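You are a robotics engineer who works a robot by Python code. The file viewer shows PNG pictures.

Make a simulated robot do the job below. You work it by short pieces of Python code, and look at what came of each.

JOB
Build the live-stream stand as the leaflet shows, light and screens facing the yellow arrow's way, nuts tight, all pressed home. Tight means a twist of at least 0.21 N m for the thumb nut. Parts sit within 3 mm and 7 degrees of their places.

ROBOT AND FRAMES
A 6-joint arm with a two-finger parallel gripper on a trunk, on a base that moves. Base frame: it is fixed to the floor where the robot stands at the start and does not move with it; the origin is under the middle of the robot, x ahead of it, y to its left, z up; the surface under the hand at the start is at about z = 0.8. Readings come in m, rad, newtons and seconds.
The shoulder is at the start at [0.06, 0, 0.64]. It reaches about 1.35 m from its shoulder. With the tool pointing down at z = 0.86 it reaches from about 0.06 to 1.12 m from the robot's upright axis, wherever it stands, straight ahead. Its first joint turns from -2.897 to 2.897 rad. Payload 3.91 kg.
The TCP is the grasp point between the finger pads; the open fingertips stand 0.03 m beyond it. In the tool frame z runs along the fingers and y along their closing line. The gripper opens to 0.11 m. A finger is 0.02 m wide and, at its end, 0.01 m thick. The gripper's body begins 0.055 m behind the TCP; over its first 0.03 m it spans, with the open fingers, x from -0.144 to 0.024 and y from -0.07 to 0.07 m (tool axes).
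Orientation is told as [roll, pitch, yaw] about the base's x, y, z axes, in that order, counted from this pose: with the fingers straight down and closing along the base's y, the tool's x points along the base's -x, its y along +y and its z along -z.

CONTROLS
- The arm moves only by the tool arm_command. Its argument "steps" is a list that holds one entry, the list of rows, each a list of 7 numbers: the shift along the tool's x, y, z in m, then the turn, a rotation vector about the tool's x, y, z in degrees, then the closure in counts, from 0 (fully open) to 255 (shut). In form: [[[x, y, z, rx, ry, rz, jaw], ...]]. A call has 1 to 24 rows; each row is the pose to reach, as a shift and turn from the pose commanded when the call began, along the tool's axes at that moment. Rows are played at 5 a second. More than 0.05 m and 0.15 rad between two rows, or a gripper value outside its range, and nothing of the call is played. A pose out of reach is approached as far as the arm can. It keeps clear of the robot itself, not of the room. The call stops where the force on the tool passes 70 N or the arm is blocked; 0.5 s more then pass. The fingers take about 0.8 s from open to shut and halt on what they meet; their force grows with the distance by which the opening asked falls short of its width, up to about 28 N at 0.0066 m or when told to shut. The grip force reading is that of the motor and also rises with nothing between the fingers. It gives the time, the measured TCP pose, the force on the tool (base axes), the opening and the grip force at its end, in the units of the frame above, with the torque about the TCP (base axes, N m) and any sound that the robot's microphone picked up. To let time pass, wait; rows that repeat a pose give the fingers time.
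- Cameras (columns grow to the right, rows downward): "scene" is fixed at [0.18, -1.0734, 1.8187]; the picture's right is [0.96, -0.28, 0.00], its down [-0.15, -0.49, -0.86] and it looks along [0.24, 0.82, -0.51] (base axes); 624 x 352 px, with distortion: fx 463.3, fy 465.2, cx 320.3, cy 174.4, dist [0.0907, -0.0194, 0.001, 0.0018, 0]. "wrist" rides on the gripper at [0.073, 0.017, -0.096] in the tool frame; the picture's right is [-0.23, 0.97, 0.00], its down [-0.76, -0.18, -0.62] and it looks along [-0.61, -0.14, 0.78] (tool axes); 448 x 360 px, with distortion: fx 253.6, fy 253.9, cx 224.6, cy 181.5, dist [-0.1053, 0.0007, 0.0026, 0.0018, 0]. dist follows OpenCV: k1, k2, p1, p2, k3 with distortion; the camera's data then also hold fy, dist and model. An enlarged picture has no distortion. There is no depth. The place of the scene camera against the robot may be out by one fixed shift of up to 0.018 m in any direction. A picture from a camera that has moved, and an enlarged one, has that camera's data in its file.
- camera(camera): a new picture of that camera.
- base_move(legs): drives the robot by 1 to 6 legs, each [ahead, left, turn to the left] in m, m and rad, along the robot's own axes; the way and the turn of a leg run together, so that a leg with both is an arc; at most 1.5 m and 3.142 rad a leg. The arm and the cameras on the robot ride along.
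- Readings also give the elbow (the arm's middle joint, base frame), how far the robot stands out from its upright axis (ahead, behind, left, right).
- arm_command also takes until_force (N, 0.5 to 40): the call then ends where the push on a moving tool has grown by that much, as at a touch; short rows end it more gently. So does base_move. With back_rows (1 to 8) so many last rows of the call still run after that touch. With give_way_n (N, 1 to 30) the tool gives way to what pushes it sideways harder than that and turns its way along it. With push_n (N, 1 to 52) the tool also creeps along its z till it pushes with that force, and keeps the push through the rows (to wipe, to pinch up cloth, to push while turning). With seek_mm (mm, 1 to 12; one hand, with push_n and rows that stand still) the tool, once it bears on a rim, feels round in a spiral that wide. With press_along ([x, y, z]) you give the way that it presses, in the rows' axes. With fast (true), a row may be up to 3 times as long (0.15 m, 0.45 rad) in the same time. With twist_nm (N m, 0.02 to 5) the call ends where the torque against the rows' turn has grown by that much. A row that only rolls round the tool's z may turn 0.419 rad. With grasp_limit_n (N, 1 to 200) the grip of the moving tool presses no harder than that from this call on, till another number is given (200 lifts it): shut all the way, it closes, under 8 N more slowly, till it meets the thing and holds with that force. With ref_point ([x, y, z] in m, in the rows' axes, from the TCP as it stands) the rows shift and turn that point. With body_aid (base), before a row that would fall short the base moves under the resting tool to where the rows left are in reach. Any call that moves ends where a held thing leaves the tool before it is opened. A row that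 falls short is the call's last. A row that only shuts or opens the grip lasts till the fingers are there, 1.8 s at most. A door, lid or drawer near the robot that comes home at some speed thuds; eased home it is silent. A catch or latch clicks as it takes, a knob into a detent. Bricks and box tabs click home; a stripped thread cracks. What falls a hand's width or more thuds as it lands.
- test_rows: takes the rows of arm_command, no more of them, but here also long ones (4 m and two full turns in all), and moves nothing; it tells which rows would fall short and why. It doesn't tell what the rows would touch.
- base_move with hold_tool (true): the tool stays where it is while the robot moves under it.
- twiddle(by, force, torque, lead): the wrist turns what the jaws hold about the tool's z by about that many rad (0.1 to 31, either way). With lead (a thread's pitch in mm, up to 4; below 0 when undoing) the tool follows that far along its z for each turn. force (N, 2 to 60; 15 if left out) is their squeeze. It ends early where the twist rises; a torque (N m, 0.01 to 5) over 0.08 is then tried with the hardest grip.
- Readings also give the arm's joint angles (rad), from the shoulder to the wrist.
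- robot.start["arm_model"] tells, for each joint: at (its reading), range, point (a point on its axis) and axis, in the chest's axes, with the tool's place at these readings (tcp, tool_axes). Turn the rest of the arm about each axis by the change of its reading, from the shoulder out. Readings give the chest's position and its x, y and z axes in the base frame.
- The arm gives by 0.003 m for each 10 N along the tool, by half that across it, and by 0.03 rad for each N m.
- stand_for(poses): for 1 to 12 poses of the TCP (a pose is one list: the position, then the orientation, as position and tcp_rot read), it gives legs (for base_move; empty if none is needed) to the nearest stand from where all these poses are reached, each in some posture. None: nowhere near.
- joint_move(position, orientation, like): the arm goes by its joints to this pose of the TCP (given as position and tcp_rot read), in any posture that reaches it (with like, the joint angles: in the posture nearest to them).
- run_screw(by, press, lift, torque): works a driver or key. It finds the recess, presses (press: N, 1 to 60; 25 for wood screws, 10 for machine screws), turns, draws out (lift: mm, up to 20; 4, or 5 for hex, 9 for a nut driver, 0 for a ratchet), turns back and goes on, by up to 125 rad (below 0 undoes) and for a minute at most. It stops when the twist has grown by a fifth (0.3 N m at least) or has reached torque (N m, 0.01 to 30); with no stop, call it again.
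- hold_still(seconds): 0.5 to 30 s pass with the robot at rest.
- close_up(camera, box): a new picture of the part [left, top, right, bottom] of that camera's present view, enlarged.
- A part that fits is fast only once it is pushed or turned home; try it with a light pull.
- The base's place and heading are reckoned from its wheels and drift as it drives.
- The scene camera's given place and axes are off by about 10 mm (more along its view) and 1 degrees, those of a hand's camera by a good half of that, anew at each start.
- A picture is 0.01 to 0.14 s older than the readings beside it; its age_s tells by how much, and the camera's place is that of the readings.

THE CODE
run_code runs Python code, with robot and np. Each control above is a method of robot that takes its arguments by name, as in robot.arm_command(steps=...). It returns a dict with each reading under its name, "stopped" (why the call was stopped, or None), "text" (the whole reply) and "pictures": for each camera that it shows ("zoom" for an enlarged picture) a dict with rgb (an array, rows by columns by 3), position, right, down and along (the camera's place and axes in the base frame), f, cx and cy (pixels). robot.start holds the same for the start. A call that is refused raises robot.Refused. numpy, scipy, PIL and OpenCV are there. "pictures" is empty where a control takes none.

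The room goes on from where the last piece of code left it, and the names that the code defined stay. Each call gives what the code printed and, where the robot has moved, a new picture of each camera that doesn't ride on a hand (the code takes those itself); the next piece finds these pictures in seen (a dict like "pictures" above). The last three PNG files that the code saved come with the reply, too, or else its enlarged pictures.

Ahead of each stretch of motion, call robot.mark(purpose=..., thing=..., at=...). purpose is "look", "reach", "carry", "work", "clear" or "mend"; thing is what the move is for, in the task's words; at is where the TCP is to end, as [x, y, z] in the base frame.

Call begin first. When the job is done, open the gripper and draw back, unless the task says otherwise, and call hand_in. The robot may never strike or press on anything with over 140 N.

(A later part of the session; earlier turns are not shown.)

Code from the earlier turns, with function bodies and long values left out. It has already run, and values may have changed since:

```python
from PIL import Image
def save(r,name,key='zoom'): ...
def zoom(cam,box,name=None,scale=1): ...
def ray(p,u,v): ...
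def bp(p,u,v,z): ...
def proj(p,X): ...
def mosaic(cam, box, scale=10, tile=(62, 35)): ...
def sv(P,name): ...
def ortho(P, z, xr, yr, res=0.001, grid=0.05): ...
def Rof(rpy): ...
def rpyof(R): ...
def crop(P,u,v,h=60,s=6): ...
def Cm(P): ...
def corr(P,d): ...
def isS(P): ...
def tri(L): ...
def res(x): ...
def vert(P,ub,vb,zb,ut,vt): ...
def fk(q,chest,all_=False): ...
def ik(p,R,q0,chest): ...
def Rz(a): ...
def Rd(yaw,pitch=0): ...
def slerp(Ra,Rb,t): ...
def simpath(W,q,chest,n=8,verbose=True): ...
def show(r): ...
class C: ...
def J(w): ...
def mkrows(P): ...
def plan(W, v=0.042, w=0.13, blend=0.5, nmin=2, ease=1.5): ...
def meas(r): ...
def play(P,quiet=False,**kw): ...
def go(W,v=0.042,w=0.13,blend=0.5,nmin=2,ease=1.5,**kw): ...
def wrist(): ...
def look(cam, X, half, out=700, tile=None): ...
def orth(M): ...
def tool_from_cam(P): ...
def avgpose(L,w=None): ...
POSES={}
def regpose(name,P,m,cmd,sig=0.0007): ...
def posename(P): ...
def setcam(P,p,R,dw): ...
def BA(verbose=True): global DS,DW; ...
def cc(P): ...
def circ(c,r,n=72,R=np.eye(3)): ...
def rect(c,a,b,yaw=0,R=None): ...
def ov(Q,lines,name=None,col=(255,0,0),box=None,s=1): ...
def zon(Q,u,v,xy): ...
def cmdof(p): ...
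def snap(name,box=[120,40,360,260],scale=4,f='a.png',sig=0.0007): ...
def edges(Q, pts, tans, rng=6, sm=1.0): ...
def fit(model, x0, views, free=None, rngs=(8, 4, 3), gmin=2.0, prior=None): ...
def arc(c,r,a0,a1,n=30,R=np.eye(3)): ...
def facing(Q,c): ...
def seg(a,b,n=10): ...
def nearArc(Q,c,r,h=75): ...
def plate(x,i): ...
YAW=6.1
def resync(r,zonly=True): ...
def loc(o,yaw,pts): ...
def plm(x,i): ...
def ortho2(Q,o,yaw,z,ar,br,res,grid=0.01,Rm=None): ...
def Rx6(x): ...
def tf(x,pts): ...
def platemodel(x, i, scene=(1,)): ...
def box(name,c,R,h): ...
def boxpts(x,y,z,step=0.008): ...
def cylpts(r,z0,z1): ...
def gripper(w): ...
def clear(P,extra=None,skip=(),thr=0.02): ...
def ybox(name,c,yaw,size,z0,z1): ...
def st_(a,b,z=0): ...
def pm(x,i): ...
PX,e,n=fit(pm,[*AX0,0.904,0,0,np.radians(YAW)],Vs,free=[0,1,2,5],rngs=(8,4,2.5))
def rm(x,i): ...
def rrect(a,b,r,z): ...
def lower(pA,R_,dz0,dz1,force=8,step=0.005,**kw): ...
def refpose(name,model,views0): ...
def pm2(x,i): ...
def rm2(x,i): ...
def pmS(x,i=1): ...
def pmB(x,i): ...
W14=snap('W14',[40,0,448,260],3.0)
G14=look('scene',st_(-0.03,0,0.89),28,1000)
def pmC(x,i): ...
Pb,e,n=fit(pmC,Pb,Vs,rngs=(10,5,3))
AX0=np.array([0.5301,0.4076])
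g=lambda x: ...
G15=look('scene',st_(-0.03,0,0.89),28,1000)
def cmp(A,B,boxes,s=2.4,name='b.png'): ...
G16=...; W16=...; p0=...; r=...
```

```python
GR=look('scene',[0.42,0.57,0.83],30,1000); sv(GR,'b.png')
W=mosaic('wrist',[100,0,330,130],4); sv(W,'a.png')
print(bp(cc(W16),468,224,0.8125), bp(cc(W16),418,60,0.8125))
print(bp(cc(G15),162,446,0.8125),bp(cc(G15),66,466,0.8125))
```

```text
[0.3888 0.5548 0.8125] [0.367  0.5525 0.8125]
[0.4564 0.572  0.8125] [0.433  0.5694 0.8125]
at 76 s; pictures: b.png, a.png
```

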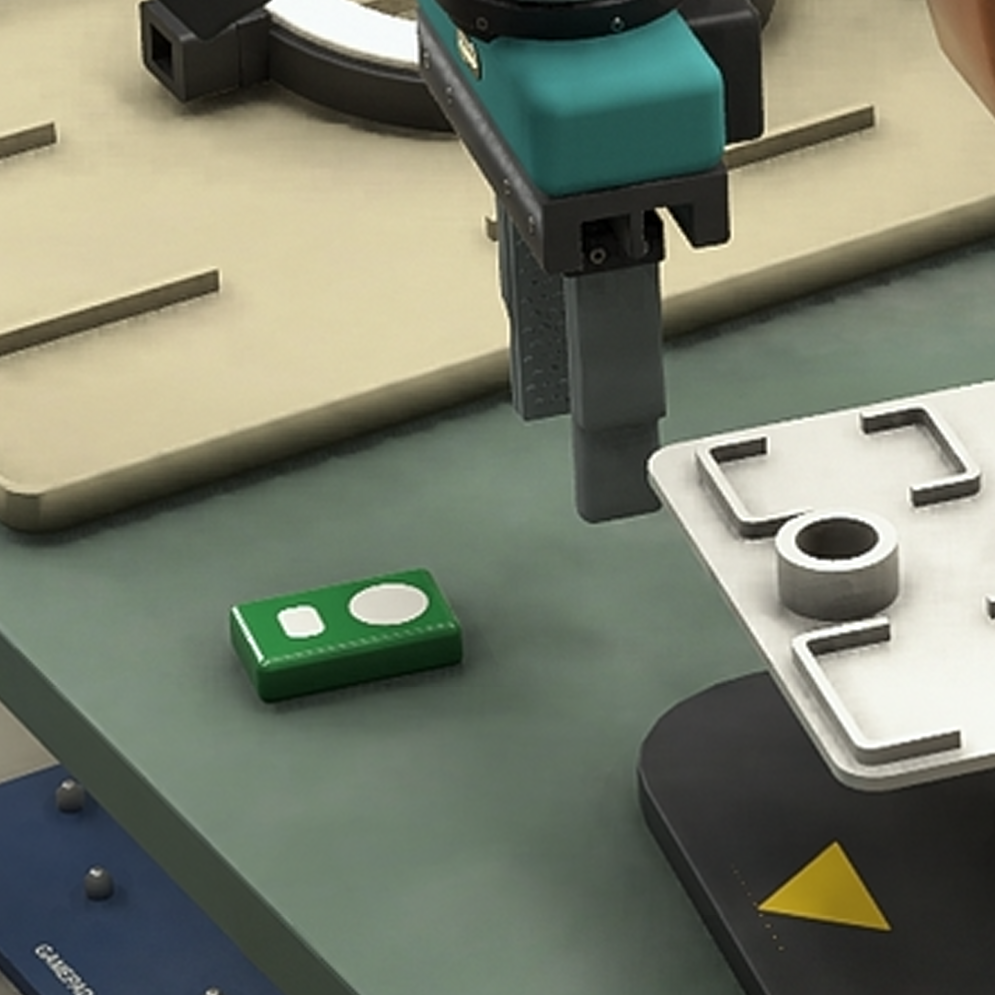

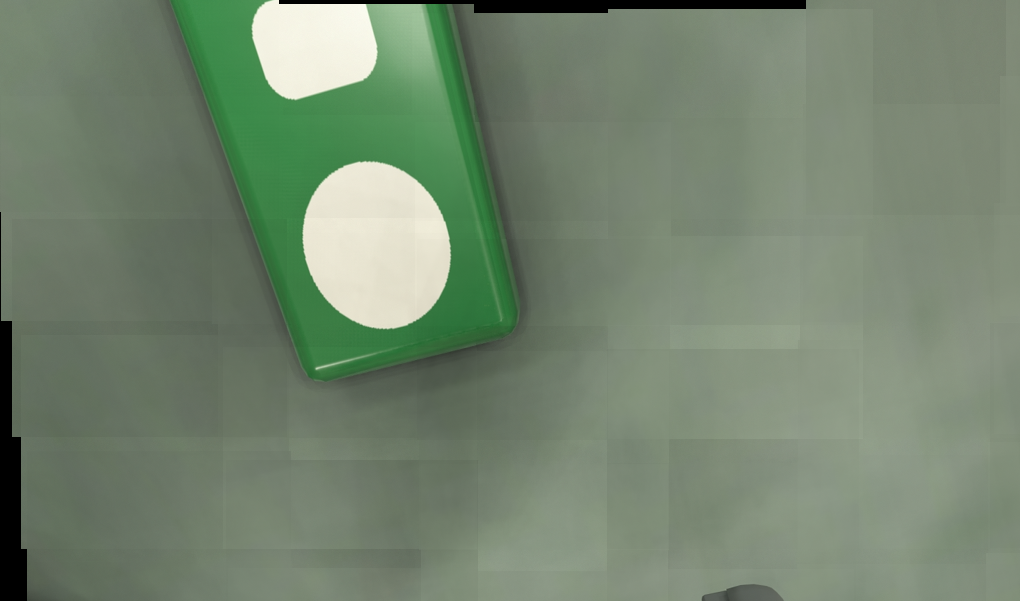

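```python
T=(POSES['W16']['p'],POSES['W16']['R']); Vs=[cc(W16),cc(GR)]
def rm3(x,i):
    L=[arc([0.0114,0,0],0.0097,0,360,40)]
    L+=[seg([-0.0109+s*0.0048,-0.004,0],[-0.0109+s*0.0048,0.004,0],6) for s in((-1,1) if i else (1,))]+[seg([-0.0129,s*0.0072,0],[-0.0089,s*0.0072,0],5) for s in(-1,1)]
    return [tf(x,l) for l in L]
r1,e,n=fit(rm3,[0.3775,0.5536,0.8125,0,0,np.radians(5.9)],Vs,free=[0,1,2,5],rngs=(10,5,2.5)); print(r1[:3],np.degrees(r1[5]),e)
# take the hand's standing error into the commanded pose
C.p=T[0]-C.off; C.R=orth(C.R+2*T[1])
robot.mark(purpose='reach',thing='green remote',at=[r1[0],r1[1],0.836])
R_=Rd(np.degrees(r1[5]))
r=go([(cmdof([r1[0],r1[1],0.865]),R_,None),(cmdof([r1[0],r1[1],0.8362]),None,None)],v=0.025,blend=0.4)
W17=snap('W17',[120,0,380,220],3.5); GR=look('scene',[r1[0],r1[1],0.82],15,800); sv(GR,'b.png')
Vs=[cc(W17),cc(GR)]
r2,e,n=fit(lambda x,i: rm3(x,1) if i==0 else rm3(x,1)[1:],r1,Vs[:1],free=[0,1,2,5],rngs=(10,5,2.5)); T=(POSES['W17']['p'],POSES['W17']['R']); print(r2[:3],T[1].T@(r2[:3]-T[0]),e)
```

```text
[0.3779 0.5537 0.813 ] 5.535797500972742 0.24631646640660754
t 77.5 pos [0.3764 0.5547 0.8357] rpy [0.17 0.29 5.56] F [-0.5, 0.5, 0.8] T [0.01, 0.01, 0.0] w 0.0445 gf 0.1 stop: None
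    joints allow a turn about the tool's z of: [2.094, -3.665]
    rows 6 meas-cmd mm/deg [-1.95 -0.02 -0.5   0.14  0.3   0.02]
W17 cam-cmd [ 0.  -0.3 -0.7] [0.15 0.43 0.07]
[0.3785 0.5546 0.8111] [-0.0012 -0.0001  0.0245] 0.24109093671620477
at 77 s; pictures: scene, a.png, b.png
```

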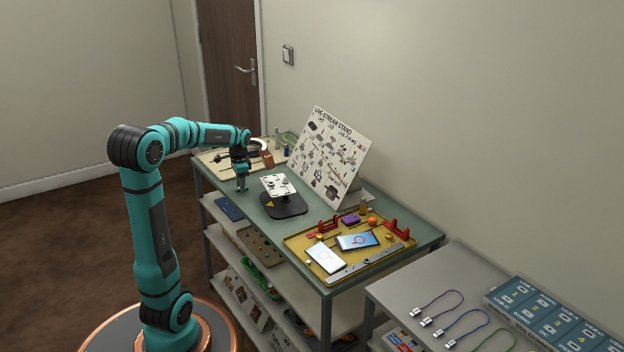

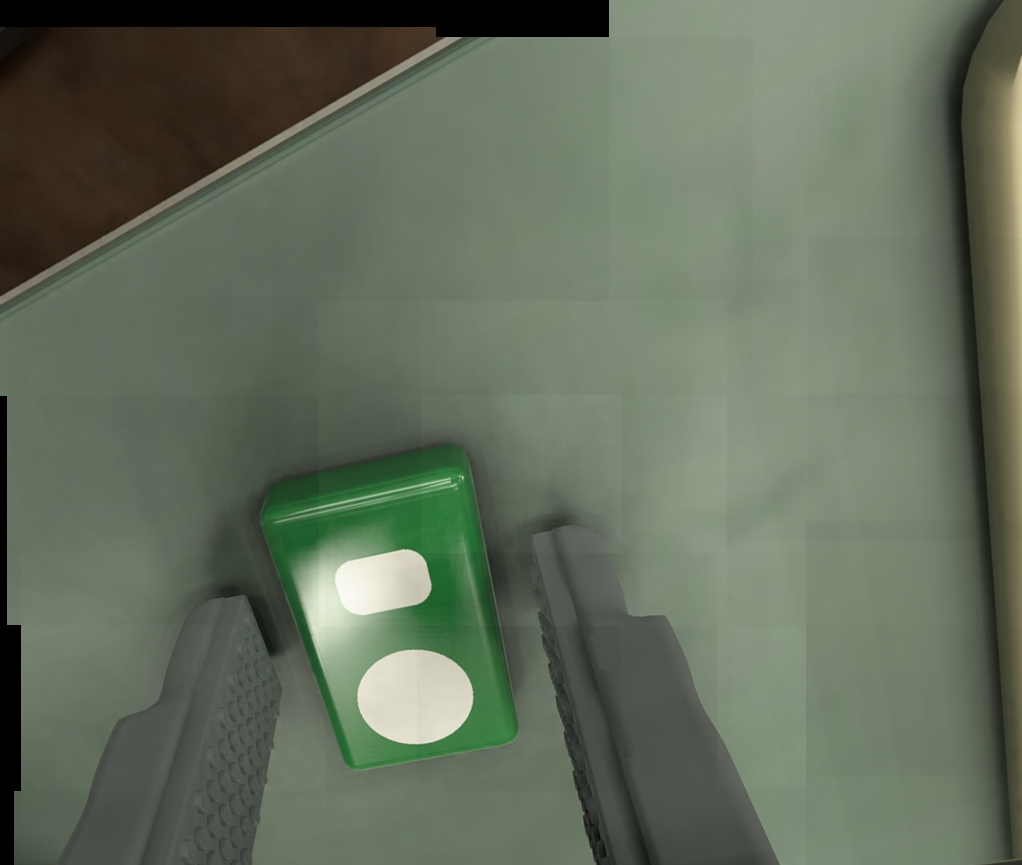

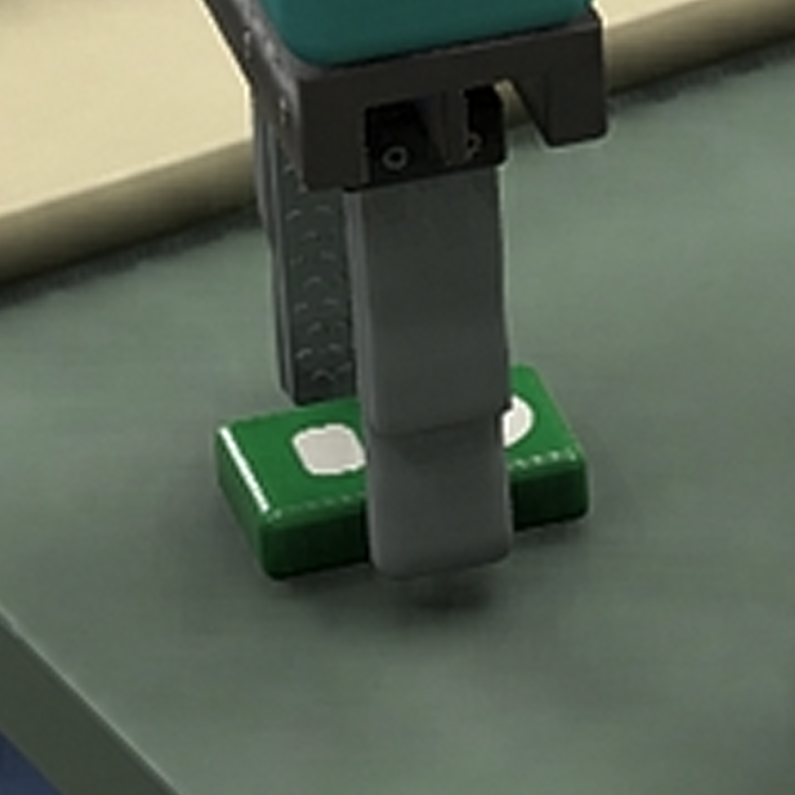

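```python
play([(C.p,C.R,255)])
pk=tf(PX,[[-0.042,0.048,-0.01]])[0]
robot.mark(purpose='carry',thing='green remote',at=[pk[0],pk[1],0.93])
C.off=np.array([-0.001,-0.0005,-0.0005]); p0=C.p.copy()
P=plan([(p0+[0,0,0.06],None,None),(cmdof([0.42,0.53,0.965]),None,None),(cmdof([pk[0]-0.001,pk[1],0.968]),Rd(5.8),None),(cmdof([pk[0]-0.001,pk[1],0.938]),None,None)],blend=0.4,v=0.035)
clear(P,extra={'w':0.032,'held':boxpts((-.026,.026),(-.016,.016),(0.024,0.036))})
r=play(P)
def remfit(name):
    W=snap(name,[60,20,380,240],4,f=None); G=look('scene',st_(-0.03,0,0.89),28,1000)
    Vs=[cc(W),cc(G)]; T=(POSES[name]['p'],POSES[name]['R'])
    # the tray's pose is taken from the scene view, the wrist view is then shifted onto it
    Ps,e,n=fit(lambda x,i:pmB(x,1),PX,Vs[1:],free=[0,2],rngs=(6,3)); print('tray by scene',Ps[:3],e)
    Pw,e,n=fit(lambda x,i:pmB(x,0),PX,Vs[:1],free=[0,1,2,5],rngs=(14,6,3)); print('tray by wrist',Pw[:3],np.degrees(Pw[5]),e)
    rw,e,n=fit(lambda x,i:rm3(x,1),[*(T[0]+[0.001,0,-0.024]),0,0,np.radians(5.8)],Vs[:1],free=[0,1,2,5],rngs=(12,5,2.5)); print('remote by wrist',rw[:3],np.degrees(rw[5]),e,'pocket-remote',tf(Pw,[[-0.042,0.048,-0.006]])[0]-rw[:3])
    rs=rw.copy(); rs[:3]+=PX[:3]-Pw[:3]
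    rs,e,n=fit(lambda x,i:rm3(x,1)[1:],rs,Vs[1:],free=[0,2],rngs=(8,3)); print('remote by scene',rs[:3],e,'pocket-remote',tf(Ps,[[-0.042,0.048,-0.006]])[0]-rs[:3])
    L=lambda rr,pp:[tf(rr,rrect(0.051,0.031,0.002,z)) for z in(-0.002,-0.011)]+[tf(pp,rrect(0.0535,0.0335,0.001,-0.006)+[-0.042,0.048,0])]
    ov(Vs[0],L(rw,Pw)+pmB(Pw,0),'a.png'); ov(Vs[1],L(rs,Ps),'b.png',box=[180,220,560,500],s=3)
remfit('W18')
```

```text
t 78.0 pos [0.3769 0.5546 0.8356] rpy [0.06 0.4  5.56] F [-0.2, 0.8, 0.6] T [0.02, 0.02, -0.04] w 0.031 gf 27.9 stop: None
    mean force: [0.19, -0.05, 0.11] | joints allow a turn about the tool's z of: [2.094, -3.665]
    rows 1 meas-cmd mm/deg [-1.45 -0.12 -0.6   0.02  0.4   0.02]
rows 10 clear: {'fingers-table': (13, 0), 'fingers-plate': (14, 9), 'held-table': (7, 0), 'held-plate': (8, 9), 'held-black': (19, 9)}
   end q [-0.61 -0.1   1.92 -0.    1.32  0.51] max step 0.06 err 0.0000 margin 0.50
t 80.6 pos [0.4815 0.4506 0.9383] rpy [0.11 0.17 5.61] F [0.2, 0.8, -0.5] T [0.0, -0.01, -0.01] w 0.031 gf 28.0 stop: None
    joints allow a turn about the tool's z of: [2.443, -3.491]
    rows 10 meas-cmd mm/deg [-2.39 -1.03 -0.2   0.1   0.18 -0.19]
W18 cam-cmd [-1.1 -1.4 -0.4] [ 0.04  0.21 -0.16]
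tray by scene [0.5299 0.4074 0.9033] 0.43306414559611195
tray by wrist [0.5287 0.4074 0.9046] 5.650478702260678 0.2803418224069609
remote by wrist [0.483  0.4504 0.9142] 5.821052176975115 0.27410449173649615 pocket-remote [-0.0009  0.0007 -0.0156]
remote by scene [0.4841 0.4504 0.9137] 0.12493205126026004 pocket-remote [-0.0007  0.0007 -0.0163]
at 81 s; pictures: scene, a.png, b.png
```

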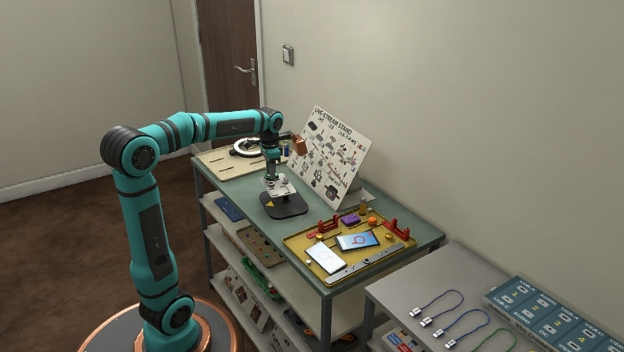

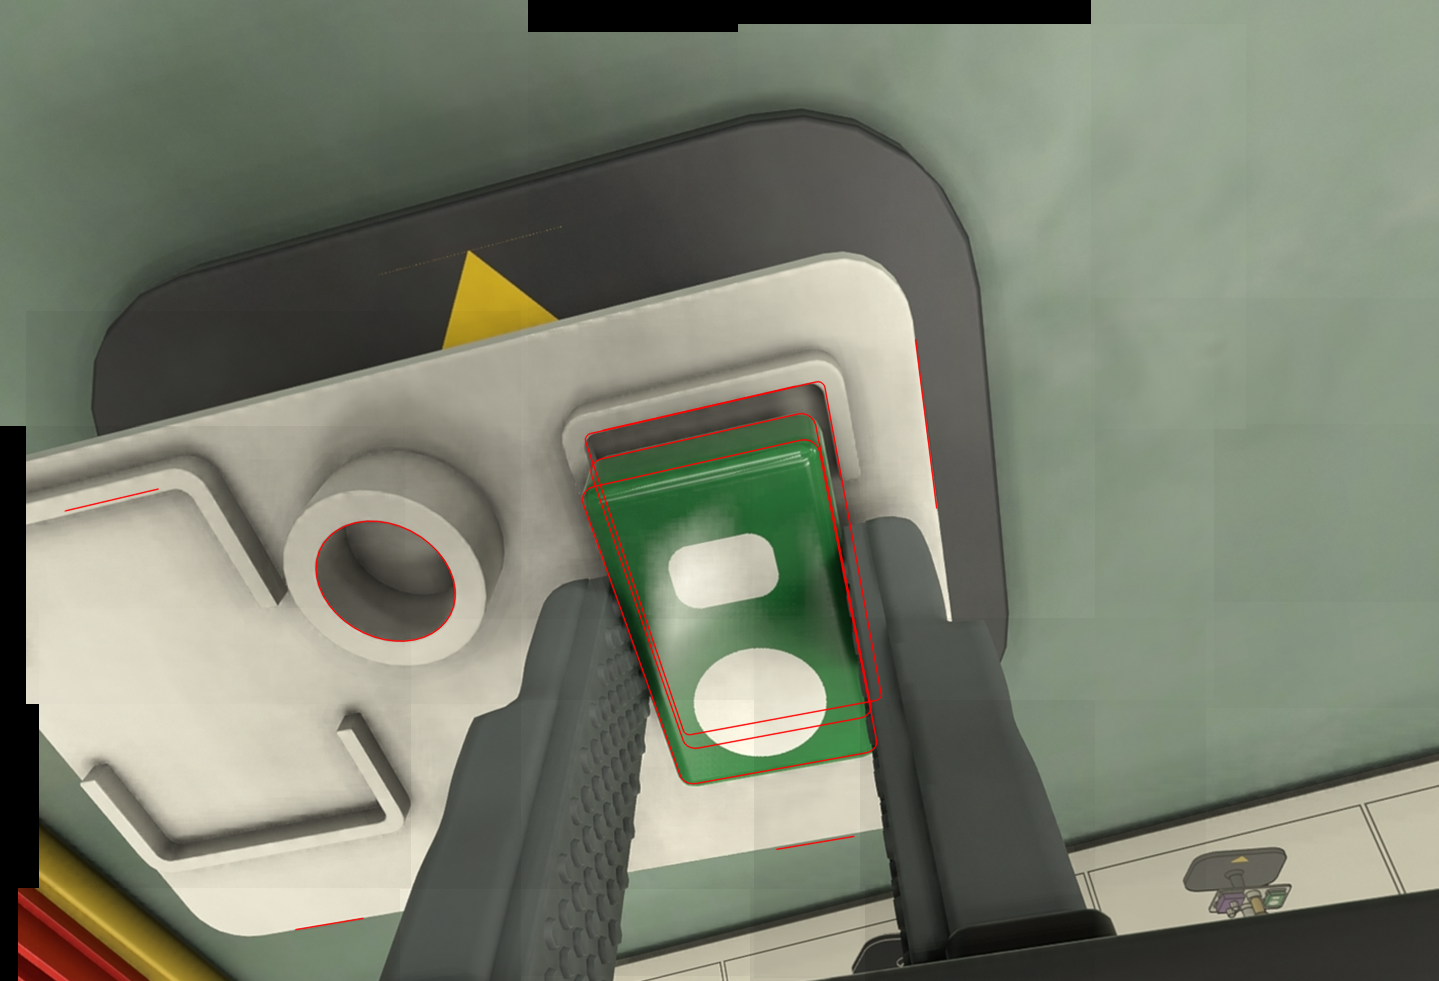

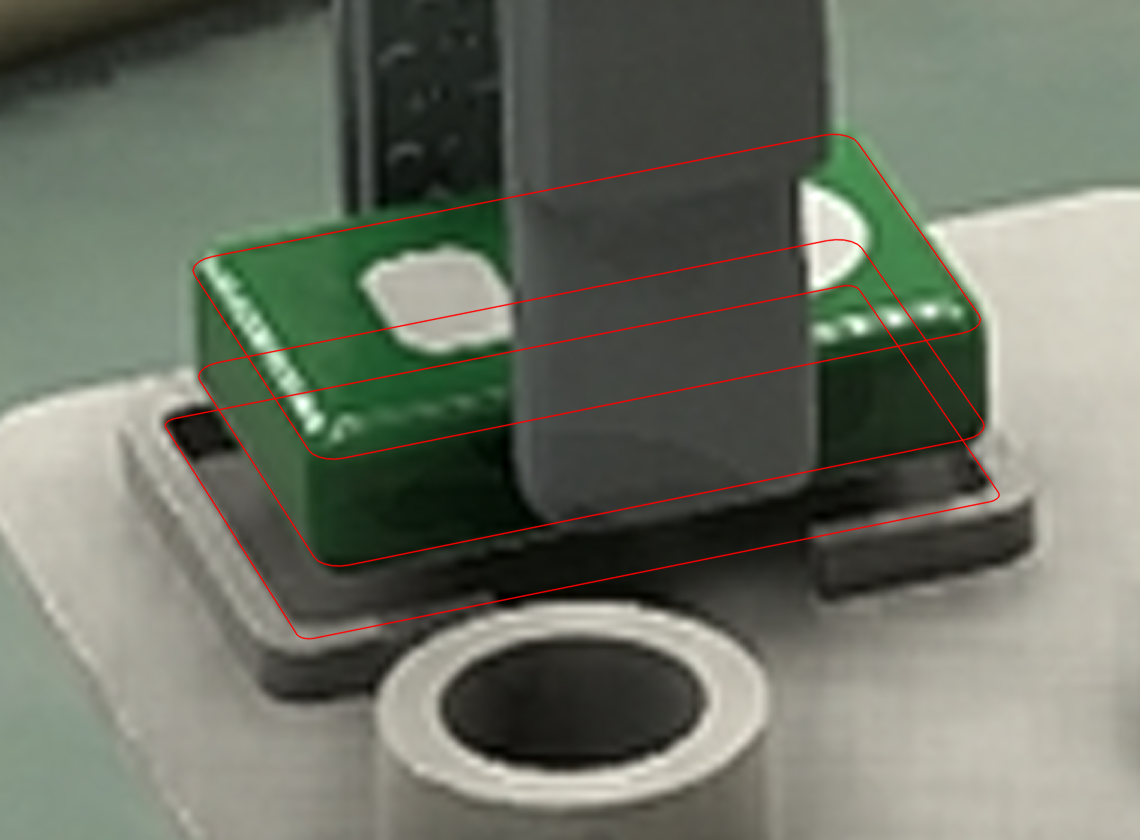

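```python
pA=C.p+[-0.001,0.0006,0]
r=play([(pA+[0,0,-z],C.R,255) for z in [0.0015,0.003,0.004,0.005,0.006,0.007,0.008,0.009,0.010,0.011]],until_force=2.5)
if r['stopped']: print(resync(r,False))
remfit('W19')
```

```text
t 81.8 pos [0.4818 0.4494 0.9348] rpy [0.11 0.17 5.61] F [-0.4, 0.0, -0.3] T [0.01, -0.06, -0.01] w 0.031 gf 27.7 stop: stopped in row 4: the force on the tool changed by as much as was asked; the commanded pose now lies on the row's line, as far along as the tool got
    joints allow a turn about the tool's z of: [2.443, -3.491] | stopped in row 4: the force on the tool changed by as much as was asked; the commanded pose now lies on the row's line, as far along as the tool got
    rows 10 meas-cmd mm/deg [-1.09 -2.83  7.3   0.1   0.18 -0.19]
[0.4827 0.4497 0.9348]
W19 cam-cmd [-0.1 -0.2 -0.6] [ 0.07  0.14 -0.21]
tray by scene [0.5297 0.4074 0.9032] 0.9721771818338378
tray by wrist [0.5301 0.407  0.9031] 6.271061168187374 0.4840451878603748
remote by wrist [0.4837 0.4496 0.9108] 5.898601138276516 0.2685979454754668 pocket-remote [-0.0006  0.0005 -0.0137]
remote by scene [0.483  0.45   0.9115] 0.18809026443203702 pocket-remote [ 0.0002  0.0011 -0.0143]
at 82 s; pictures: scene, a.png, b.png
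```

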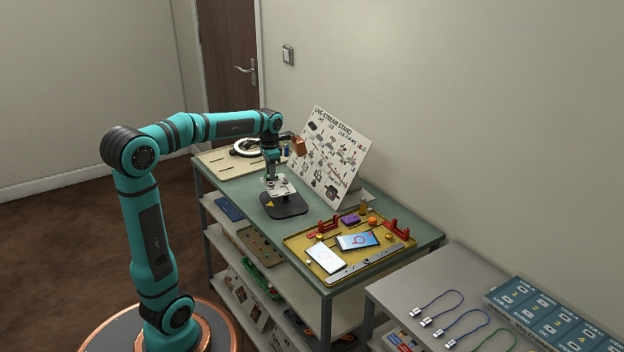

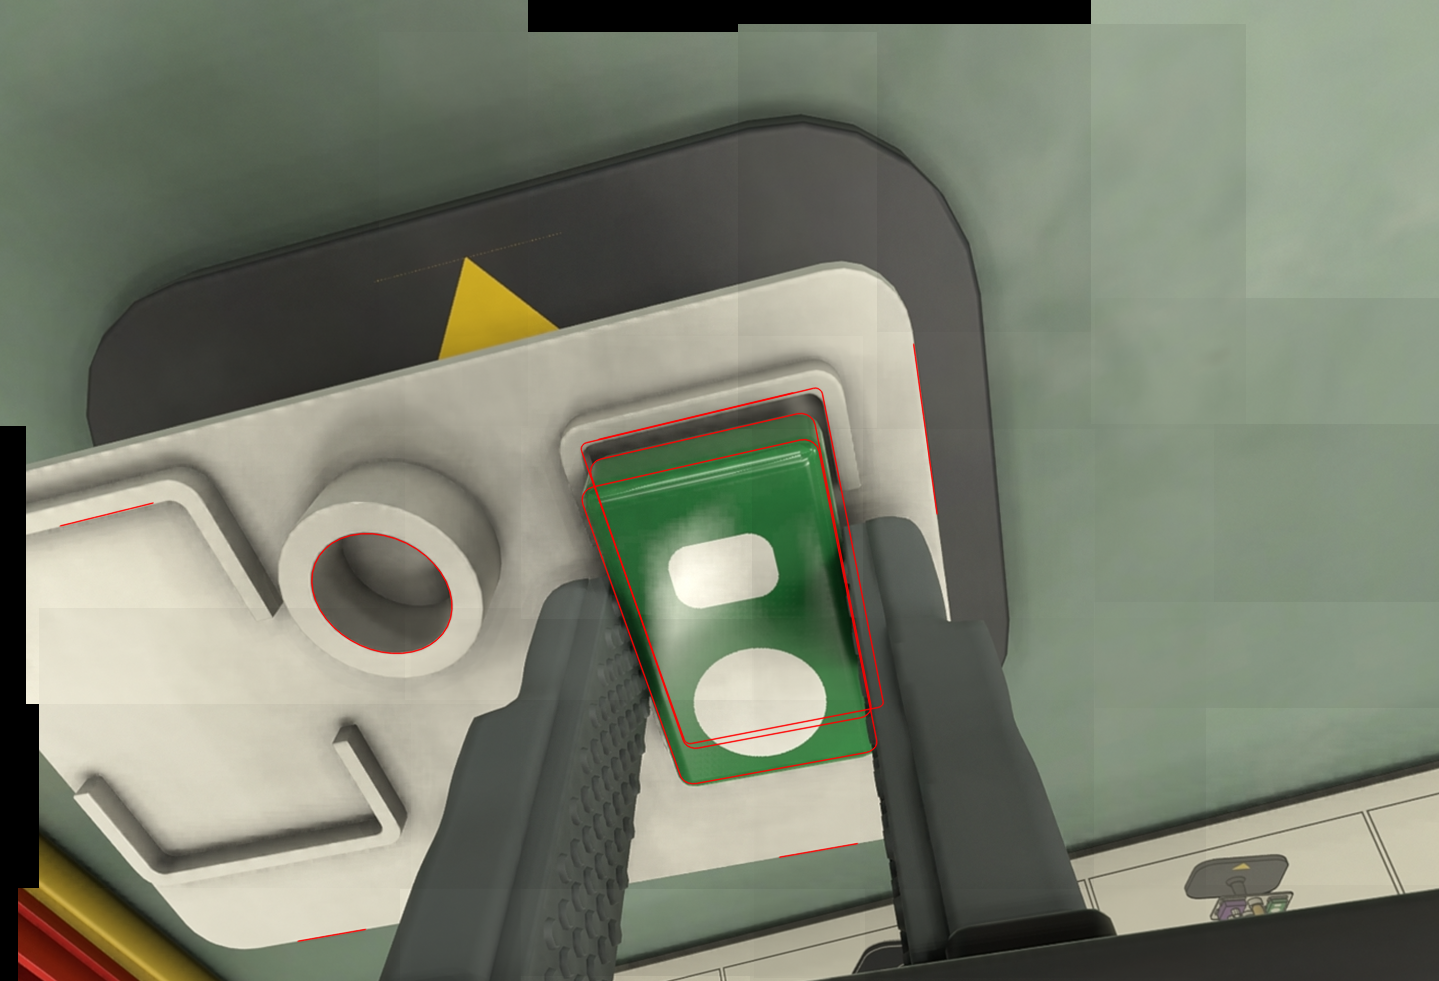

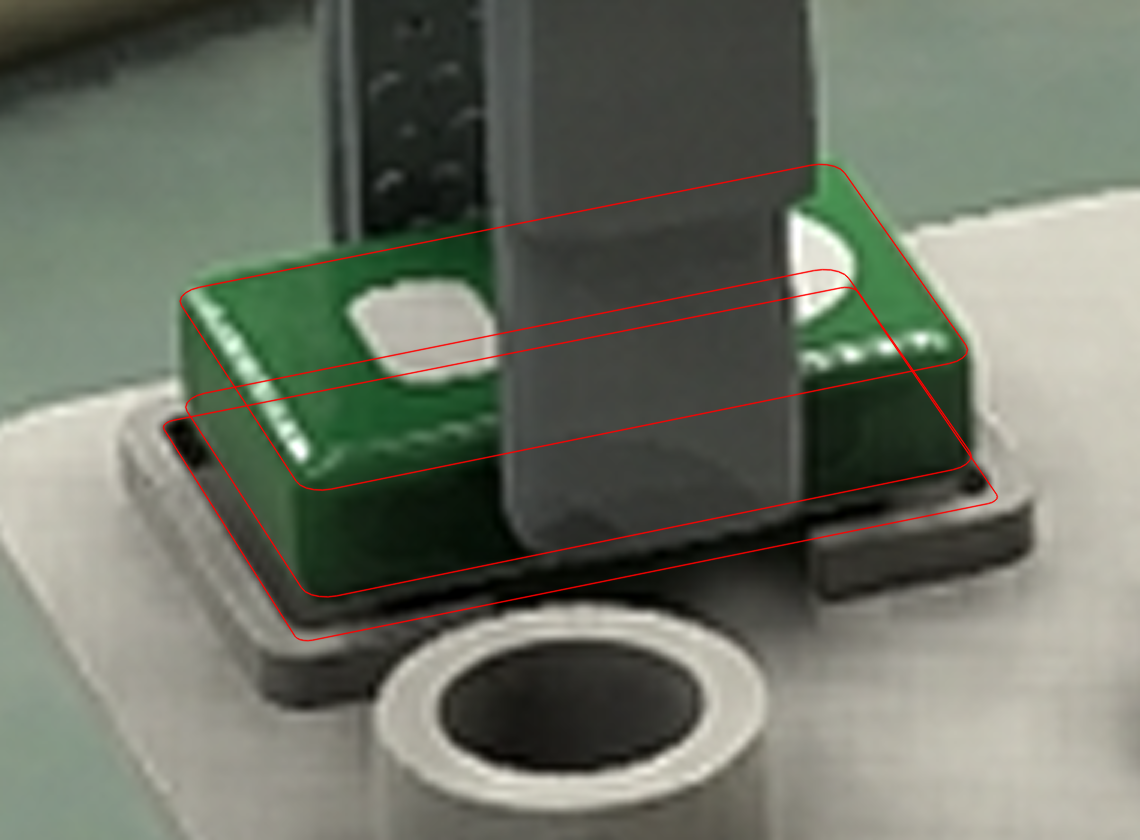

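```python
Wz=mosaic('wrist',[180,70,275,150],12,tile=(56,45)); sv(Wz,'a.png')
Q=cc(Wz)
Image.fromarray(ortho2(Q,tf(PX,[[0,0,0]])[0],np.radians(5.9),0.8973,(-0.078,-0.04),(0.022,0.074),0.00005,grid=0.002)).save('b.png')
Q5=cc(W14); Pw=Pb
Image.fromarray(ortho2(Q5,tf(Pb,[[0,0,-0.006]])[0],0,tf(Pb,[[0,0,-0.006]])[0][2],(-0.076,-0.008),(0.024,0.072),0.00007,grid=0.002,Rm=Rx6(Pb))).save('c.png')
```

```text
at 82 s; pictures: a.png, b.png, c.png
```

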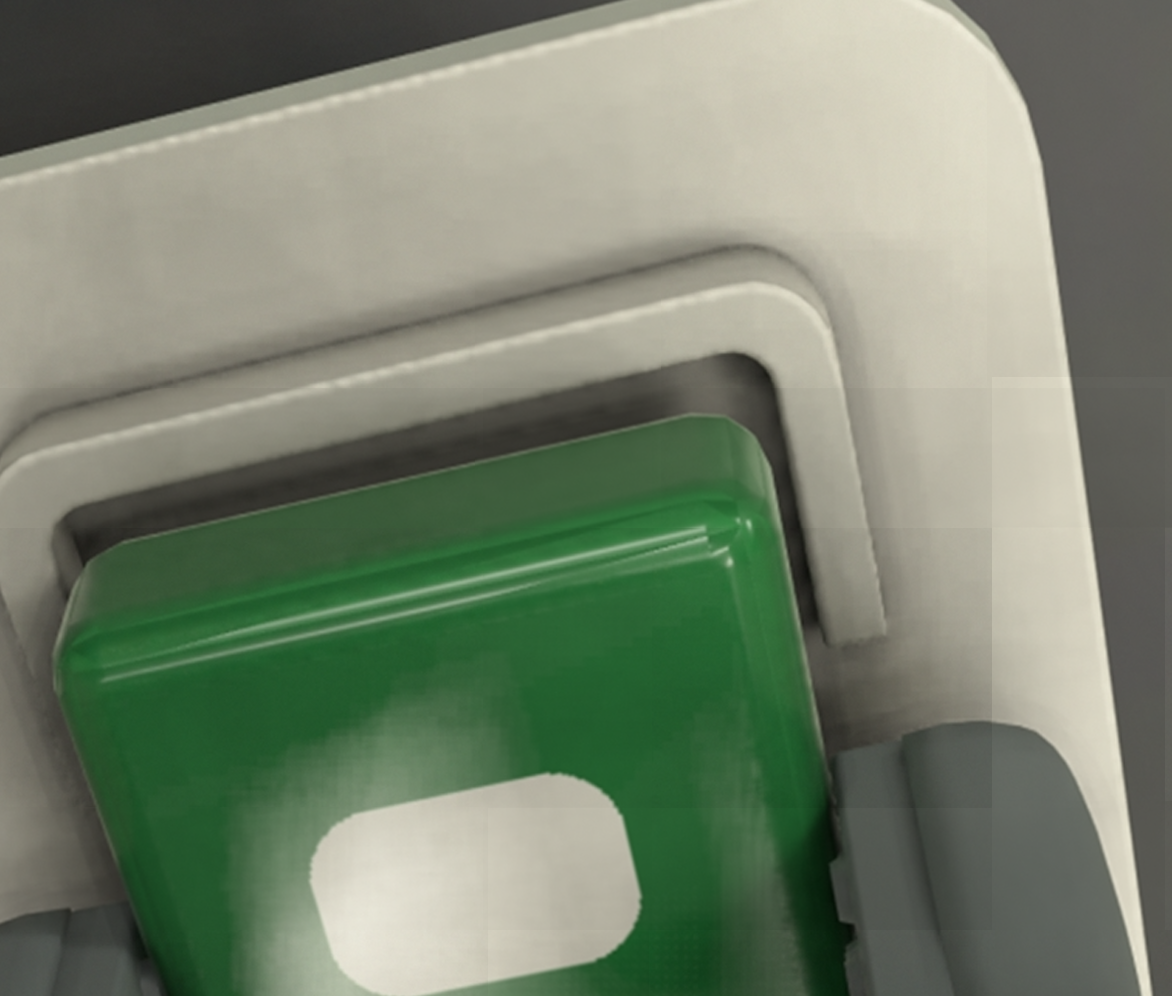

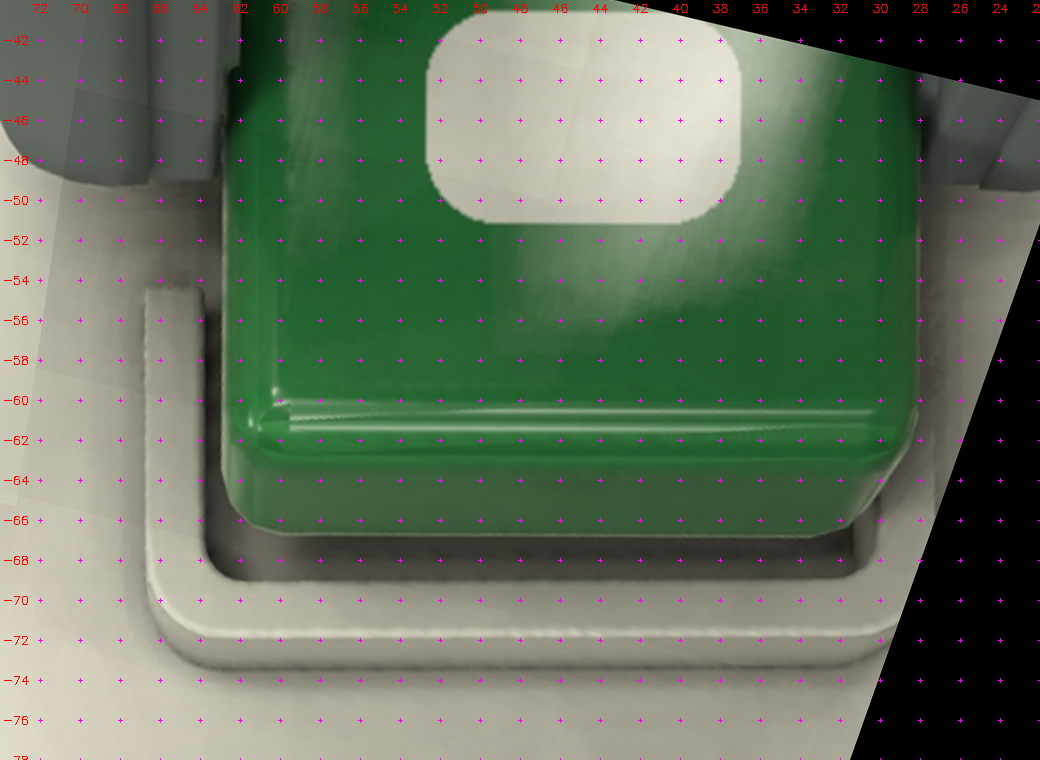

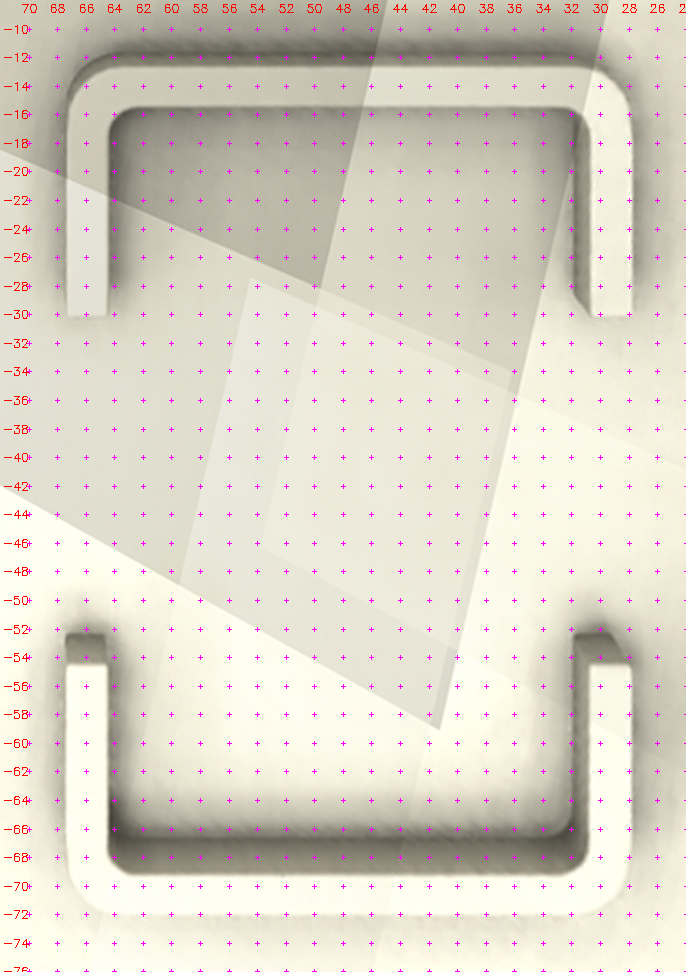

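```python
robot.mark(purpose='work',thing='green remote',at=[pk[0],pk[1],0.93])
r=play([(C.p,C.R,255)]*5,push_n=5); print(resync(r,False))
def tilt(G=None,name=None):
    G=G or look('scene',st_(-0.03,0,0.89),28,1000)
    def m(x,i):
        L=pmS(x); return [L[k] for k in TI]
    x,e,n=fit(m,PX,[cc(G)],free=[3,4,5],rngs=(10,5,3)); print('tray tilt',np.degrees(x[3:]),e)
    if name: ov(cc(G),m(PX,0),name)
    return x
TI=[0,1,2,3,7]
remfit('W20'); tilt()
```

```text
t 83.0 pos [0.4817 0.4496 0.9344] rpy [-0.06 -0.06  5.67] F [-0.3, -0.8, 3.3] T [-0.03, -0.15, -0.02] w 0.031 gf 28.1 stop: None
    mean force: [0.09, -0.53, 2.91] | joints allow a turn about the tool's z of: [2.443, -3.491]
    rows 5 meas-cmd mm/deg [-2.1  -0.56 -0.95 -0.05 -0.06 -0.13]
[0.4822 0.4497 0.9346]
W20 cam-cmd [-0.5 -0.5  0.6] [-0.14  0.01 -0.29]
tray by scene [0.5296 0.4074 0.9033] 1.7129636560242436
tray by wrist [0.53   0.4067 0.9028] 6.203228969222615 0.7031370978906919
remote by wrist [0.4831 0.4496 0.9108] 5.892612528861439 0.27270433523744275 pocket-remote [-0.      0.0004 -0.014 ]
remote by scene [0.4829 0.4503 0.9111] 0.19294059406896907 pocket-remote [ 0.0002  0.0009 -0.0139]
tray tilt [-0.7897 -0.897   4.9108] 0.7387712362142831
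at 83 s; pictures: scene, a.png, b.png
```

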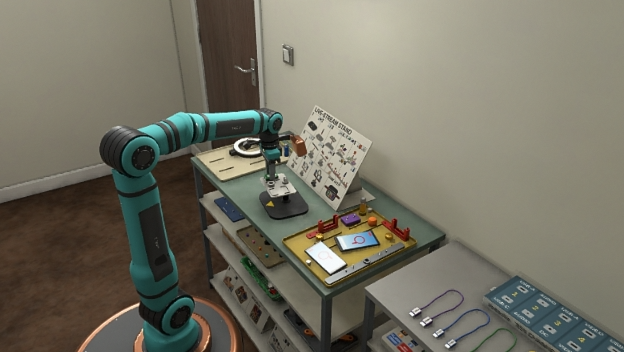

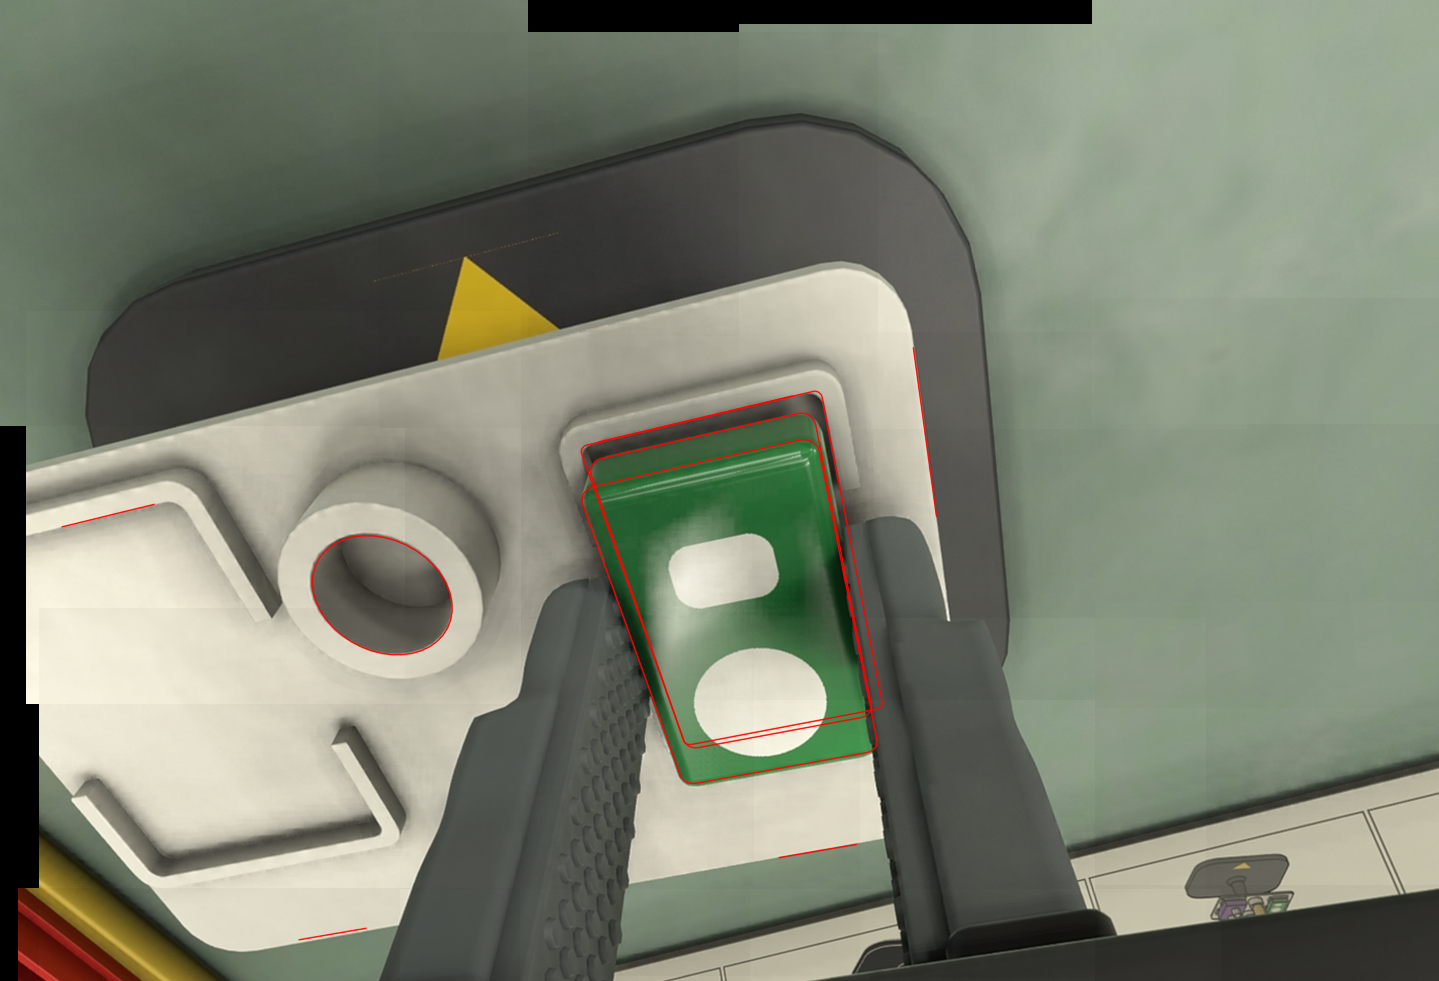

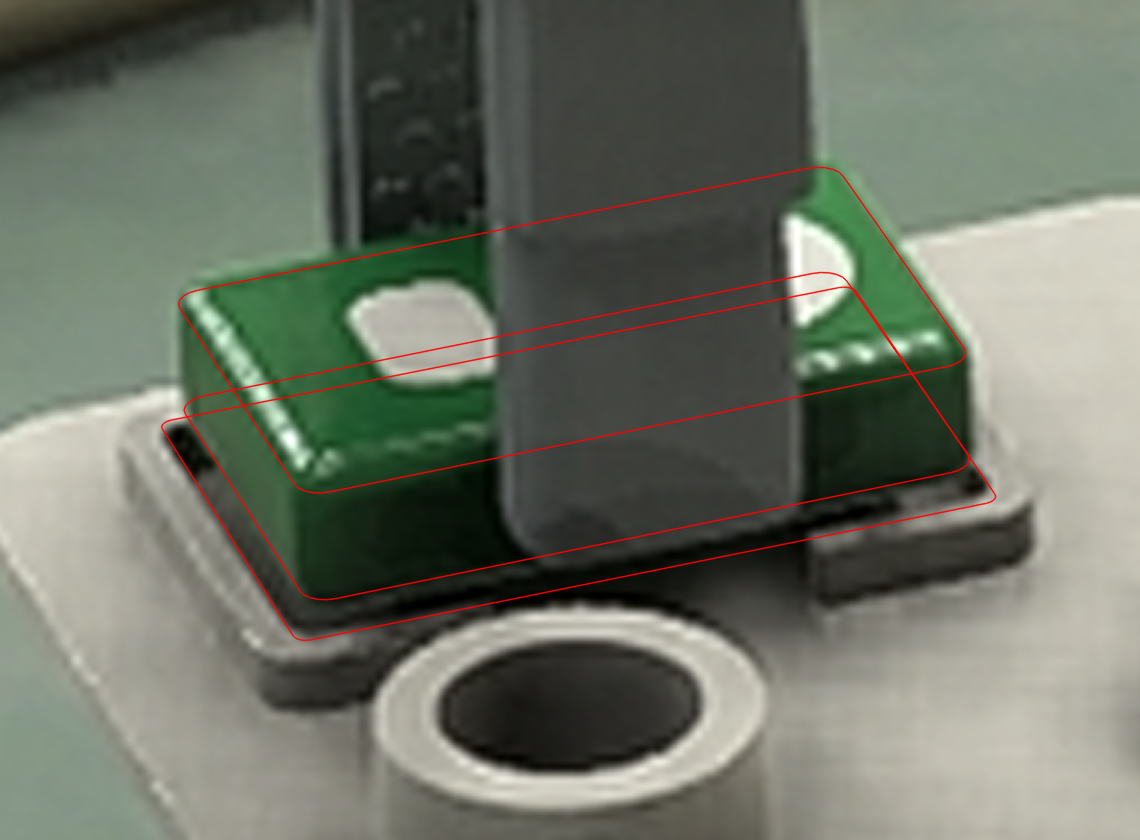

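```python
p0=C.p.copy(); ex=Rz(np.radians(YAW))[:,0]; ey=Rz(np.radians(YAW))[:,1]
r=play([(p0-ex*d,C.R,255) for d in (0.0004,0.0008,0.0012,0.0012,0.0012,0.0012)],push_n=3); print(resync(r,False))
remfit('W21'); tilt()
```

```text
t 84.6 pos [0.4813 0.4516 0.9319] rpy [0.11 0.11 5.61] F [1.9, -0.5, 0.7] T [0.01, -0.05, 0.0] w 0.031 gf 27.6 stop: None
    mean force: [1.84, -0.95, 0.71] | joints allow a turn about the tool's z of: [2.443, -3.491]
    rows 6 meas-cmd mm/deg [-0.79  1.43 -2.17  0.1   0.13 -0.19]
[0.482  0.451  0.9323]
W21 cam-cmd [-0.  -1.2  0.2] [-0.02  0.08 -0.18]
tray by scene [0.5296 0.4074 0.903 ] 1.194084357774143
tray by wrist [0.5304 0.4081 0.9029] 6.191793432176703 0.47555589569047263
remote by wrist [0.4829 0.451  0.9084] 5.861200201253368 0.25224074764923143 pocket-remote [ 0.0006  0.0003 -0.0115]
remote by scene [0.4822 0.4503 0.9089] 0.2534244516327434 pocket-remote [ 0.0009  0.0008 -0.0119]
tray tilt [-0.5602 -1.0401  4.961 ] 0.7468536530815714
at 85 s; pictures: scene, a.png, b.png
```

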